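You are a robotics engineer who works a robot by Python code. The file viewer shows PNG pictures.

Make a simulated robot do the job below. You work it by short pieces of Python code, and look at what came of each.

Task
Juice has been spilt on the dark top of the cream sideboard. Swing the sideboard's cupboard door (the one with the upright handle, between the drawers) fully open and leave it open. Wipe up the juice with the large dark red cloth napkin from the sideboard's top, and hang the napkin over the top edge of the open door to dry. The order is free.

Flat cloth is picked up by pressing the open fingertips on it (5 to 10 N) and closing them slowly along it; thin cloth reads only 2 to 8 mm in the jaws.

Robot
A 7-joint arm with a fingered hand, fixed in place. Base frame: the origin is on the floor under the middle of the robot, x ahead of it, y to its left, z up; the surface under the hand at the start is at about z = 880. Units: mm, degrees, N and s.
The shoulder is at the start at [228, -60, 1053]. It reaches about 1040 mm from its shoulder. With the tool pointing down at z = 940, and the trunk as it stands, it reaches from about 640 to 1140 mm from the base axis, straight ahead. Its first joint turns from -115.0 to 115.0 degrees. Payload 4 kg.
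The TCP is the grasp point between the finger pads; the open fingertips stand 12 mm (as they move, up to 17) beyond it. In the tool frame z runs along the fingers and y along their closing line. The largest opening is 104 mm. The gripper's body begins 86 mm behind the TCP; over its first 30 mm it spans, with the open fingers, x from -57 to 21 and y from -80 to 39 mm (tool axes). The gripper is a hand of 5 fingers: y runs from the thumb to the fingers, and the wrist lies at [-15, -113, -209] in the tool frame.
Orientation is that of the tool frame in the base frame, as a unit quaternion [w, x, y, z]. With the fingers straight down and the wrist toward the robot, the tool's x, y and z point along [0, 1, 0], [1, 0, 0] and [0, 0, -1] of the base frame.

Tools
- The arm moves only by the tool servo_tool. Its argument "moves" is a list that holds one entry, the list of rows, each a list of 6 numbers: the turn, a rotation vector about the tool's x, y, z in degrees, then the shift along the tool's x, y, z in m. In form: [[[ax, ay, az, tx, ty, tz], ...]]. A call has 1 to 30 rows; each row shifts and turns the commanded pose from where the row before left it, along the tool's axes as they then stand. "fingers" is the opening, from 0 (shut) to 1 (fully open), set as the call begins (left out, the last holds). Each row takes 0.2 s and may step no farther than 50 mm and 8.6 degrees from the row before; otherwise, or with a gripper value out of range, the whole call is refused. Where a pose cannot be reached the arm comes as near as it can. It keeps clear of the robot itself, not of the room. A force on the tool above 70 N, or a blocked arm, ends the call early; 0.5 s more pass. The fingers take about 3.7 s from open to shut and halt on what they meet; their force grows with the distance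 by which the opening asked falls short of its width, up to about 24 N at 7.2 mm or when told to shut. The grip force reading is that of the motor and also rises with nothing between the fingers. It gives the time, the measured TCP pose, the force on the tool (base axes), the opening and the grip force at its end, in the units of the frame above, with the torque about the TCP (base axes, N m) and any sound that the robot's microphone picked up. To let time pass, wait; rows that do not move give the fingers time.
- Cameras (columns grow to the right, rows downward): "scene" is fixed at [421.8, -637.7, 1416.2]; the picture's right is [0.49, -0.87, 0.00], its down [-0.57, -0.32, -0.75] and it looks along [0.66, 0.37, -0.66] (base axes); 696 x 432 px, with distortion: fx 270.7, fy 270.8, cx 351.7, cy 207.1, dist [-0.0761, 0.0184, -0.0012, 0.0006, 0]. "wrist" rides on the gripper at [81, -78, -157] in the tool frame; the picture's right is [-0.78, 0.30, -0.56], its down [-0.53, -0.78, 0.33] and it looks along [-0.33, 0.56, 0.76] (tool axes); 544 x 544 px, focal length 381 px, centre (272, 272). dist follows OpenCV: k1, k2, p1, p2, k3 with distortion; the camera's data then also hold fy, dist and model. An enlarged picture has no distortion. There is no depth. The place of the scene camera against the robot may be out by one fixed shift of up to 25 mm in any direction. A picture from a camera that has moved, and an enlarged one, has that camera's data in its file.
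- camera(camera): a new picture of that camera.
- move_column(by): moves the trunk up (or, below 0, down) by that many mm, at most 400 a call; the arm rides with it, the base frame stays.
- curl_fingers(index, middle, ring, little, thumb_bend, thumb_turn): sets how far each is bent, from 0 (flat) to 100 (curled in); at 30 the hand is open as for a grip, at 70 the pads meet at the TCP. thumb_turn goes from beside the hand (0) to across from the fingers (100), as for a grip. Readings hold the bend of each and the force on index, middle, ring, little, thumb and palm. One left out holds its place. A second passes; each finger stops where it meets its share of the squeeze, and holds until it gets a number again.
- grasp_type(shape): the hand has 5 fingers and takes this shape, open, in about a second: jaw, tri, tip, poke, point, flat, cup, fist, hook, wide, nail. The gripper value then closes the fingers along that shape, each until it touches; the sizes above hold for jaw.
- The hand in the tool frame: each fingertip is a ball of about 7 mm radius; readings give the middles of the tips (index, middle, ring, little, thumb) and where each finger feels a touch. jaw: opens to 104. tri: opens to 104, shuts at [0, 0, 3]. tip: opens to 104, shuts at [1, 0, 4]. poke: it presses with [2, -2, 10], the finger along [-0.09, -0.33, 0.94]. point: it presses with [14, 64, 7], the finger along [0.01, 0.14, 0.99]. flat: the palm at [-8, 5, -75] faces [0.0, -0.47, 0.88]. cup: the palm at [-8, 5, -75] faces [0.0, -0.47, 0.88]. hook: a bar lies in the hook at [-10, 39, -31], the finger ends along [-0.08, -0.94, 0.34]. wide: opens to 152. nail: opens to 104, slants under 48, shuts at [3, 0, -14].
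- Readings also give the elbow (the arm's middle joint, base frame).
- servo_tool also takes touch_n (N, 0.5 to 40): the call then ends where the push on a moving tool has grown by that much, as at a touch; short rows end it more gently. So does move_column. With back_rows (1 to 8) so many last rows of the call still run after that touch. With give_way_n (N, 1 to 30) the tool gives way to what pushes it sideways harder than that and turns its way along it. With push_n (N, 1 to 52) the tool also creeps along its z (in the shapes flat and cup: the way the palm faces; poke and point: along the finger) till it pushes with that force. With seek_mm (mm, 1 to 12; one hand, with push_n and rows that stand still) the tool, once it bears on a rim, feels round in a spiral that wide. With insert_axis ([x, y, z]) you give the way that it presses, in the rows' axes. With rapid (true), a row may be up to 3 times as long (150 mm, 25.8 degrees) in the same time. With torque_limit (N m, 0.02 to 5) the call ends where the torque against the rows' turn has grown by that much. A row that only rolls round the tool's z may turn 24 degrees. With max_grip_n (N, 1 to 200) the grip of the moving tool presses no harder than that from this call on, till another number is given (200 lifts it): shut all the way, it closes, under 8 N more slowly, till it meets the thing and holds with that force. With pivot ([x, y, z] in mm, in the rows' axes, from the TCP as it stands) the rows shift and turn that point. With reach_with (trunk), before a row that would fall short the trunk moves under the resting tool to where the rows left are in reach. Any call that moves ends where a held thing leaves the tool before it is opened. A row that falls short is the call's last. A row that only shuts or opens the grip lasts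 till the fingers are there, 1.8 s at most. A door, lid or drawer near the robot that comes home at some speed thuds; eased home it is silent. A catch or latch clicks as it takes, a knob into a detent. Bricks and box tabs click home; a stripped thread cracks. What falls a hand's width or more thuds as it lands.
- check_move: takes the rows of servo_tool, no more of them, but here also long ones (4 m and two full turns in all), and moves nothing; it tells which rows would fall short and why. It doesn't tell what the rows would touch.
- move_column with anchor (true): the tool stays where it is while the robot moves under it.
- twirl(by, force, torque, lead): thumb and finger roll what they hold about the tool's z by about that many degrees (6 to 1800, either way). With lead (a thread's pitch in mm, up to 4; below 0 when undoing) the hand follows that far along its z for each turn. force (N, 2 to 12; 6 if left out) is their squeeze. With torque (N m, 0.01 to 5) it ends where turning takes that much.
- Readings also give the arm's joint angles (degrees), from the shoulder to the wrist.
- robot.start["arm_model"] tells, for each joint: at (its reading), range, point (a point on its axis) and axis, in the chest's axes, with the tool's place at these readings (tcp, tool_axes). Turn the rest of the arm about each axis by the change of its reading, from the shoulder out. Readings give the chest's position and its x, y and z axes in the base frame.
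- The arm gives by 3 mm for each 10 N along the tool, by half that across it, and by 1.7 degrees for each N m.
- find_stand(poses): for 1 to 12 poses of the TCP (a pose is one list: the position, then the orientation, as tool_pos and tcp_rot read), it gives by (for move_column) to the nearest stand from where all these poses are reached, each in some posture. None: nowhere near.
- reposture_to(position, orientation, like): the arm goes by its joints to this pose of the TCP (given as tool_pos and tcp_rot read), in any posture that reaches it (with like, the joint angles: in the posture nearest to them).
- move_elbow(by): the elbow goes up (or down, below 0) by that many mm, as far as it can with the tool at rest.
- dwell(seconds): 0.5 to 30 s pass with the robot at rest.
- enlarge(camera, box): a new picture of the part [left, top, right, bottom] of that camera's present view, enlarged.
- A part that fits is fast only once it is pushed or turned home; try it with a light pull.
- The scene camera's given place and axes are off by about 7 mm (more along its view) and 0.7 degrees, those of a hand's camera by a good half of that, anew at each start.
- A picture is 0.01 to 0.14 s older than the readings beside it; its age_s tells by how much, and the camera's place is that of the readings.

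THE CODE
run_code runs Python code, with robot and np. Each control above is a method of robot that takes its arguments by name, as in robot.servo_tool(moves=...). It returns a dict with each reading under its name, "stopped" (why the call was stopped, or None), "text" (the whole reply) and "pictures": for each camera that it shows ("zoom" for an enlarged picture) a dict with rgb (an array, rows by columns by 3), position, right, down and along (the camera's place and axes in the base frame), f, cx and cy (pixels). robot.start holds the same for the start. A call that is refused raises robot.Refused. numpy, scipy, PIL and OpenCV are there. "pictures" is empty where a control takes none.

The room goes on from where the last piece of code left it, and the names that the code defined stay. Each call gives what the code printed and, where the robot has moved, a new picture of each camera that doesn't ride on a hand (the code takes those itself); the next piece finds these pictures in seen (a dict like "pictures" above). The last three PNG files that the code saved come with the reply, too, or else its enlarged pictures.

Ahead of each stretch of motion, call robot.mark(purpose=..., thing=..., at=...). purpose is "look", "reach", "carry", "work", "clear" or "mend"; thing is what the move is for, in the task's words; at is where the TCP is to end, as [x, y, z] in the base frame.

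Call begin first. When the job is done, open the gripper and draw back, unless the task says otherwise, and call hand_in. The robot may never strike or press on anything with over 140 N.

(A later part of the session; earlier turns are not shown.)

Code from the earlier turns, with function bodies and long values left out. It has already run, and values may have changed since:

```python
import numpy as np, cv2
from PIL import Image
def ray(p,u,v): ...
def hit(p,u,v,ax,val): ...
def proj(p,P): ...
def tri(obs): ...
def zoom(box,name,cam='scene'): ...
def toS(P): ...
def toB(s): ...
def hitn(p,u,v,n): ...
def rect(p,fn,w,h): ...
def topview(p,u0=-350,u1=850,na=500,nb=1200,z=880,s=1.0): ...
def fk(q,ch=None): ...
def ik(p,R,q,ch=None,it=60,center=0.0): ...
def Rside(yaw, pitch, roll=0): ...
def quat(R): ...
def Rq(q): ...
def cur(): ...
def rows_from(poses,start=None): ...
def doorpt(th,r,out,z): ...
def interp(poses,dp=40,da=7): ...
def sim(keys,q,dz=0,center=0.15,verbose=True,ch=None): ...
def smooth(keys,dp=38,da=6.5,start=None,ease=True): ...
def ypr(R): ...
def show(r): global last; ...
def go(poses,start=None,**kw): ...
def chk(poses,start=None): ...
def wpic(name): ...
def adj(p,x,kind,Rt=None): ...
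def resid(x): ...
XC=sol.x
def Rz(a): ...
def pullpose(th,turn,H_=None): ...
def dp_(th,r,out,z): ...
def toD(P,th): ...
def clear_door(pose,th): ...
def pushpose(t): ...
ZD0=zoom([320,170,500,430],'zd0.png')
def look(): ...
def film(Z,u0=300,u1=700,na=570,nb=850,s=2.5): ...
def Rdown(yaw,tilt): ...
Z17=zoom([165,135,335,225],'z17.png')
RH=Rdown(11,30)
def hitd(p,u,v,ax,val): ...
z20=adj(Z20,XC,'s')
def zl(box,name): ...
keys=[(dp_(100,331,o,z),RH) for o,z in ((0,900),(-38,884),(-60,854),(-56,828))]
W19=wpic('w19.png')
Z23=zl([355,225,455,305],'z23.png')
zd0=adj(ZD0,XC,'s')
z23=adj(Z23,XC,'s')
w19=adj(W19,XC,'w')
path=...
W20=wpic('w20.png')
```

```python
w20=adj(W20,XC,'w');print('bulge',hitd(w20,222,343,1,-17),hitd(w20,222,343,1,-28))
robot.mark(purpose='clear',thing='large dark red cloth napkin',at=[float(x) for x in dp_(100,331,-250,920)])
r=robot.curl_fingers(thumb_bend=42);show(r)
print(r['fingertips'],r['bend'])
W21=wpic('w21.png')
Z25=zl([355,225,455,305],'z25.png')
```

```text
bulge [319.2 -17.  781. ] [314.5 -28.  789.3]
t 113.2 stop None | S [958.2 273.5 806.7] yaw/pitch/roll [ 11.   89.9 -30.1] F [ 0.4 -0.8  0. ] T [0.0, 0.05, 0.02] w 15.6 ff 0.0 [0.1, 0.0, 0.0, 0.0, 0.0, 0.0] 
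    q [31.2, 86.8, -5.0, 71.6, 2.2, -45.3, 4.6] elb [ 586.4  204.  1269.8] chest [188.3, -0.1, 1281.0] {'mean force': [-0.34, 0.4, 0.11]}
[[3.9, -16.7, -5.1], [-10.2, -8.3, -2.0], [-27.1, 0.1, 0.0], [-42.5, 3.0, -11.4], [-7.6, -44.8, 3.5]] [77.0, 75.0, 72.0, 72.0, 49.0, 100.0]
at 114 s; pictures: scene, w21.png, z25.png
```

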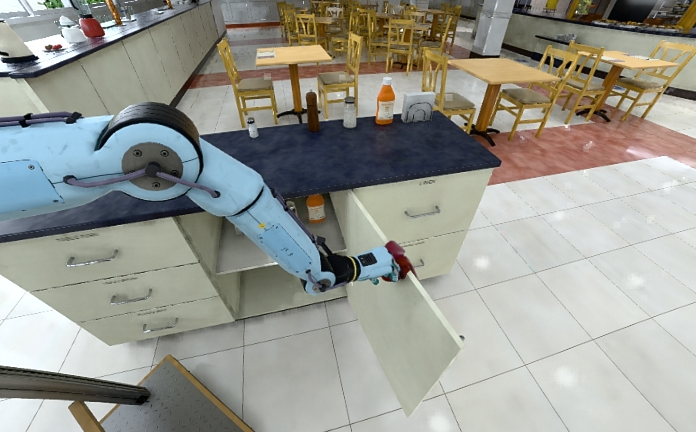

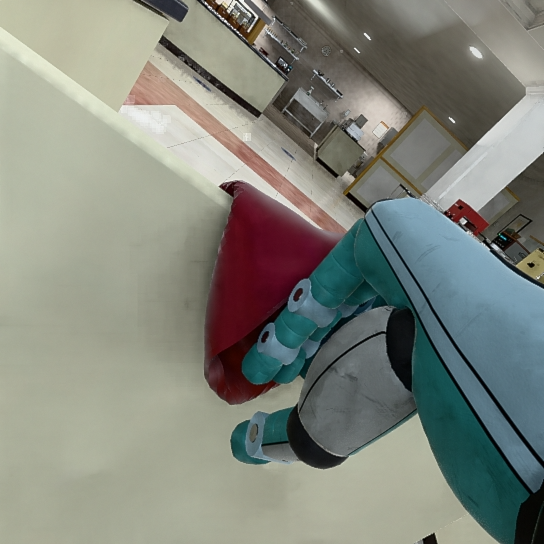

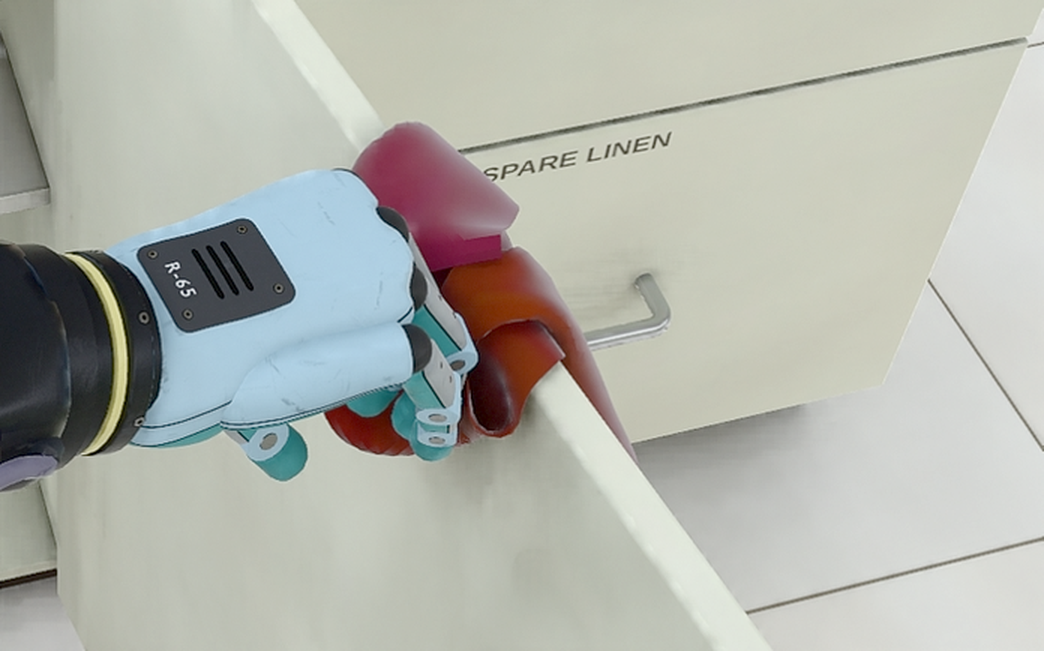

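```python
path=[(dp_(100,331,-38-s*0.8,807+s*0.6),RH) for s in (2,5,9,14,20,27,35,43,50)]
r=go(path)
W22=wpic('w22.png')
Z26=zl([355,225,455,305],'z26.png')
```

```text
t 116.1 stop None | S [919.8 266.6 840. ] yaw/pitch/roll [ 11.3  90.3 -29.9] F [-0.1 -0.2  0.5] T [-0.01, 0.02, 0.0] w 16.0 ff 0.0 [0.0, 0.0, 0.1, 0.1, 0.0, 0.1] 
    q [30.3, 80.0, -5.2, 84.6, 2.5, -51.2, 4.5] elb [ 579.9  207.6 1315.7] chest [188.3, 0.0, 1281.0] {"joints allow a turn about the tool's z of": [340.0, -340.0]}
at 116 s; pictures: scene, w22.png, z26.png
```

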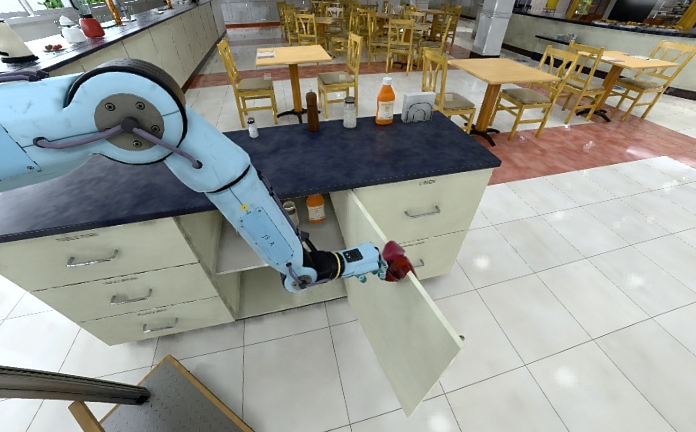

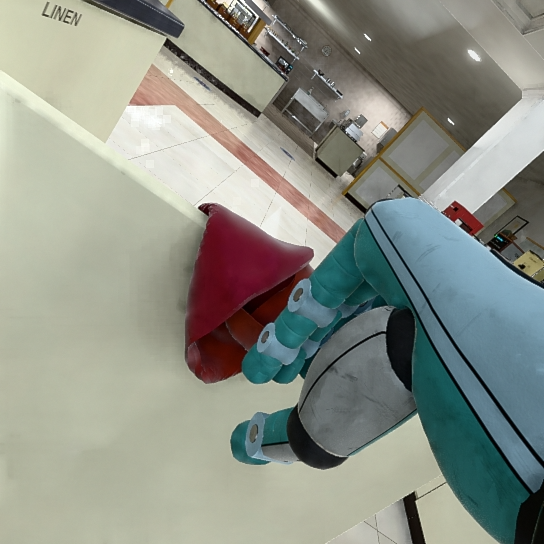

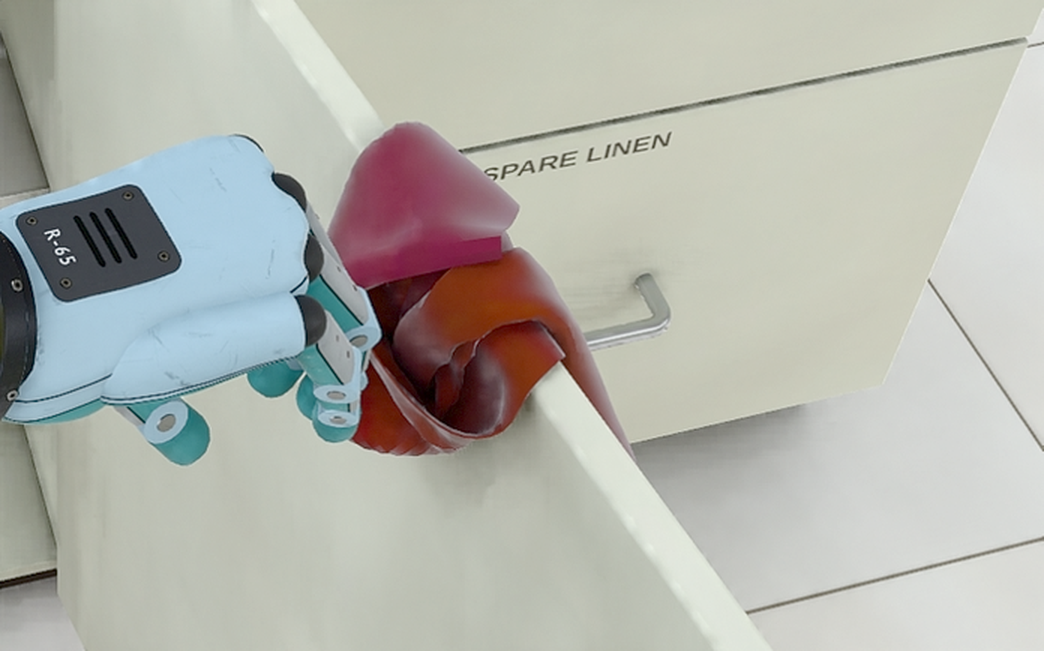

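```python
w22=adj(W22,XC,'w');z26=adj(Z26,XC,'s')
print('inner bottom',hitd(w22,205,382,1,-17),hitd(w22,205,382,1,-30),hitd(w22,205,382,1,-40))
print('scene',hitd(z26,400/1.5,455/1.5,1,-28),hitd(z26,400/1.5,455/1.5,1,-45))
print('outer',[hitd(z26,635/1.5,458/1.5,1,o) for o in (0,15,30)])
WZ3=zoom([150,190,350,390],'wz.png','wrist')
im=WZ3['rgb'].astype(float)/255;Image.fromarray((im**0.55*255).astype(np.uint8)).resize((900,900),Image.LANCZOS).save('wz.png')
```

```text
inner bottom [346.4 -17.  743.2] [340.  -30.  755.5] [335.1 -40.  764.9]
scene [337.5 -28.  742.8] [358.1 -45.  782.1]
outer [array([417.4,  -0. , 834.3]), array([404.5,  15. , 806.9]), array([391.5,  30. , 779.5])]
at 116 s; pictures: wz.png
```

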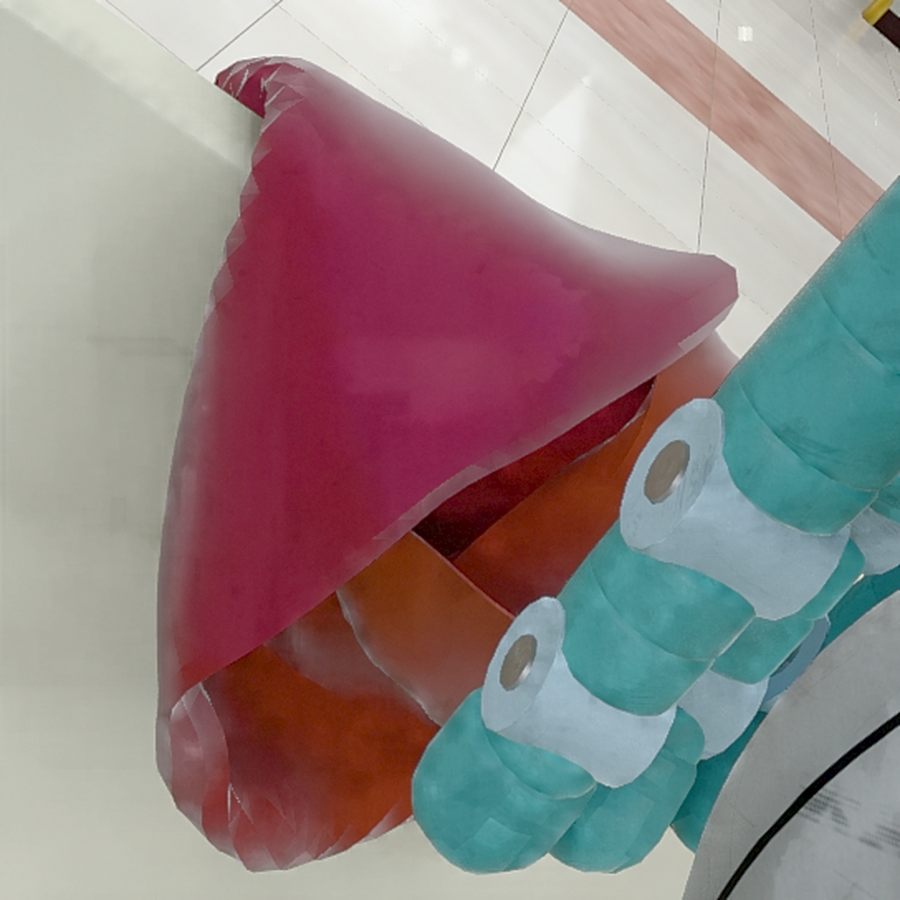

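```python
keys=[(dp_(100,331,-150,885),Rdown(11,24)),(dp_(100,320,-260,990),Rdown(11,10))]
path=smooth(keys,dp=30)
robot.mark(purpose='clear',thing='large dark red cloth napkin',at=[float(x) for x in path[-1][0]])
r=go(path,fingers=1)
Z27=zl([355,225,455,305],'z27.png')
r=robot.dwell(seconds=3);show(r)
Z28=zl([355,225,455,305],'z28.png')
def redmask(Z):
    a=Z['rgb'].astype(int);return (a[...,0]-a[...,1]>25)
m1,m2=redmask(Z27),redmask(Z28);print('cloth pixels',m1.sum(),m2.sum(),(m1^m2).sum())
W23=wpic('w23.png')
ZD3=zoom([320,170,500,430],'zd3.png')
```

```text
t 118.5 stop None | S [738.8 241.3 990. ] yaw/pitch/roll [ 10.9  89.7 -10.1] F [ 0.  -0.6  0.2] T [0.0, -0.04, -0.01] w 100.5 ff 0.0 [0.0, 0.1, 0.0, 0.1, 0.0, 0.0] 
    q [28.3, 47.0, -5.1, 124.2, -0.1, -38.2, 5.4] elb [ 492.3  196.1 1541.6] chest [188.1, 0.2, 1281.0] {"joints allow a turn about the tool's z of": [50.0, -340.0]}
t 121.5 stop None | S [738.8 241.5 989.8] yaw/pitch/roll [ 11.   89.7 -10.1] F [-0.2  0.3 -0.9] T [-0.02, -0.01, 0.01] w 100.5 ff 0.1 [0.1, 0.0, 0.0, 0.0, 0.1, 0.0] 
    q [28.3, 47.0, -5.0, 124.2, 0.0, -38.1, 5.5] elb [ 492.3  196.1 1541.6] chest [188.1, 0.2, 1281.0] {'mean force': [-0.13, 0.02, 0.03]}
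cloth pixels 24632 24590 338
at 121 s; pictures: scene, z28.png, w23.png, zd3.png
```

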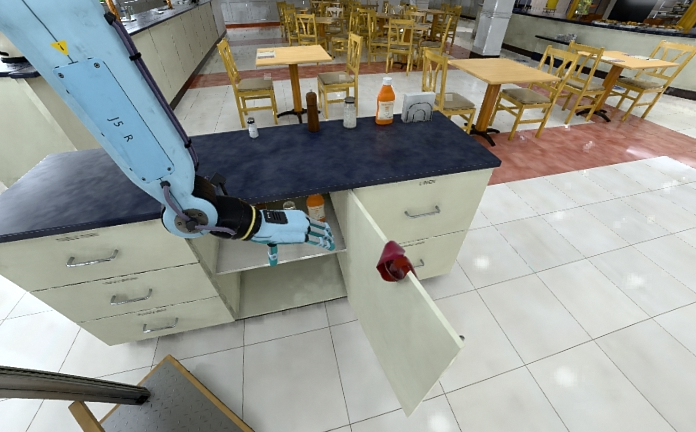

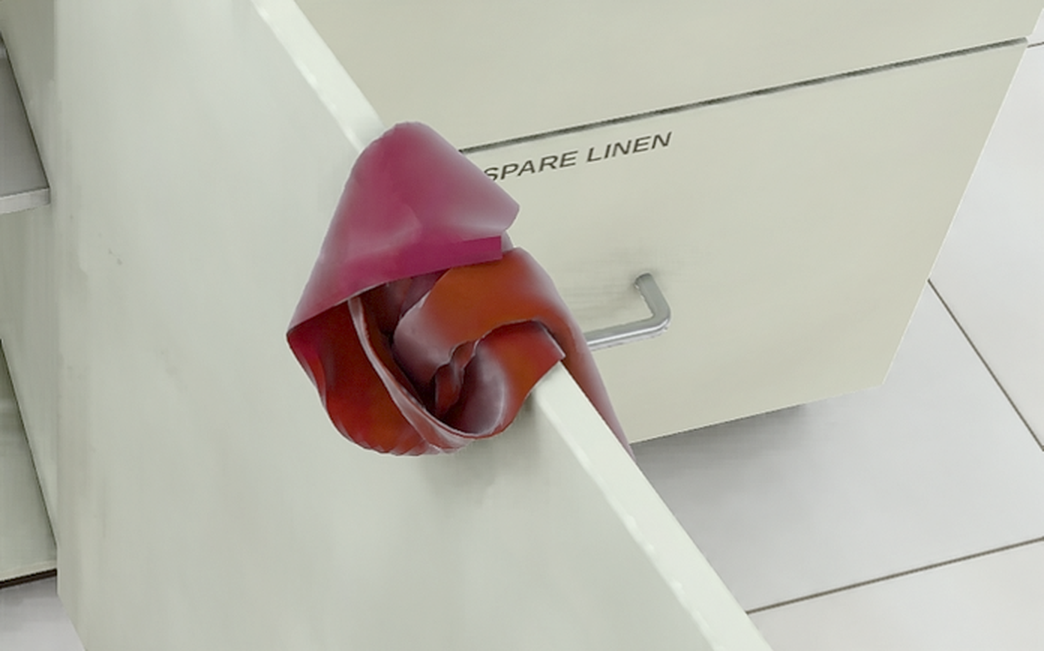

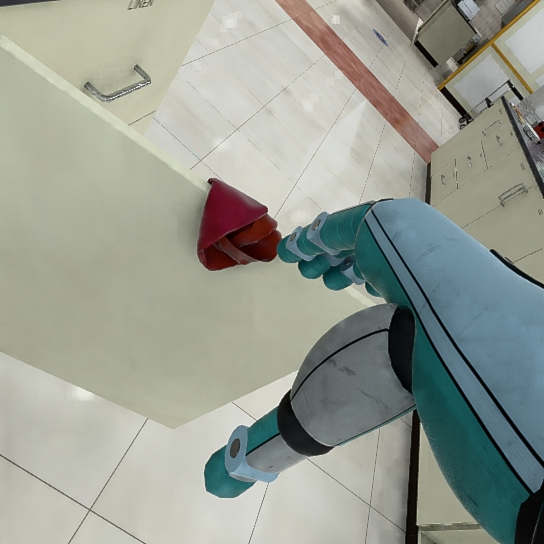

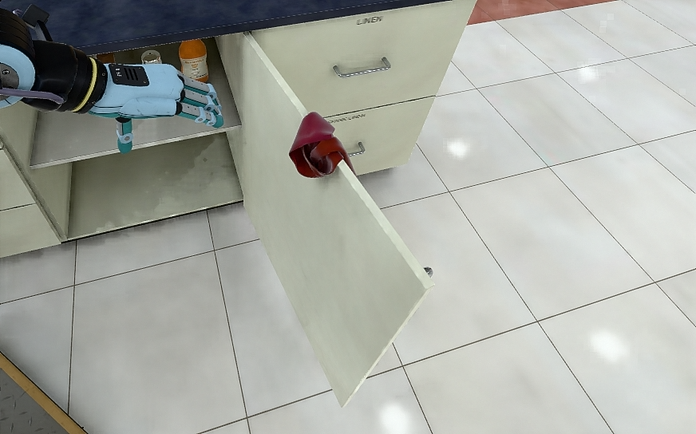

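```python
y,im=film(Z17,300,850,570,850,s=1.8);Image.fromarray(np.clip((y+28)*8,0,255).astype(np.uint8)).save('f1.png')
Z29=zoom([190,70,450,215],'z29.png')
```

```text
at 121 s; pictures: f1.png, z29.png
```

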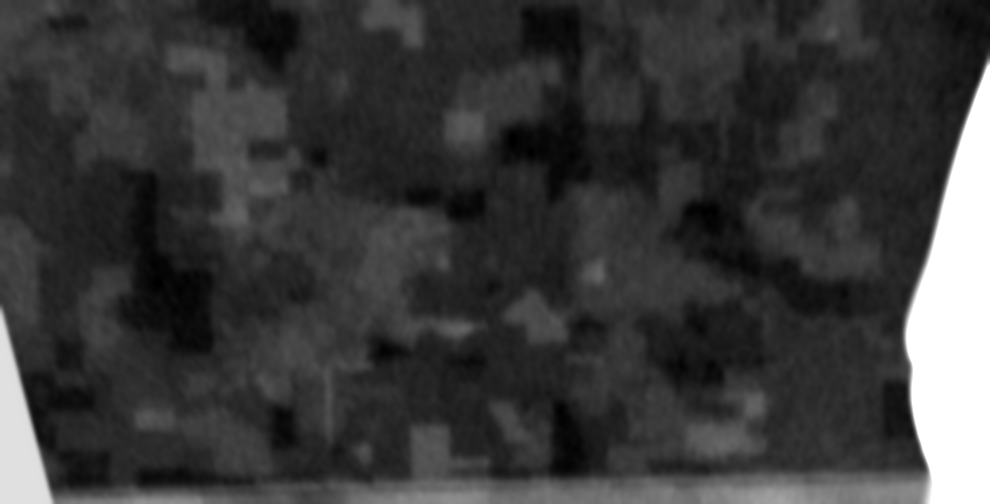

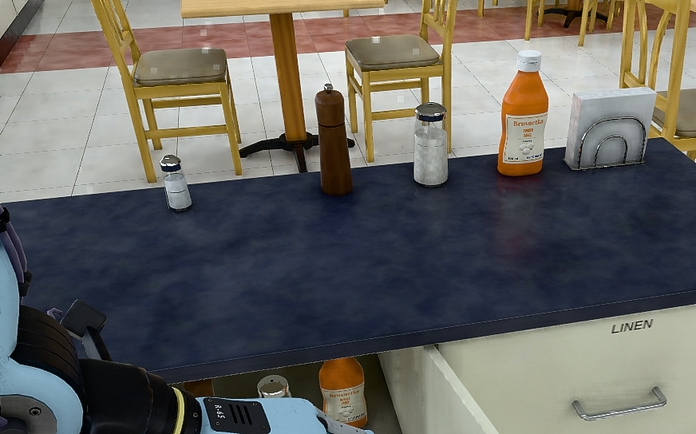

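Request:
hand_in()

```text
Handed in.
```

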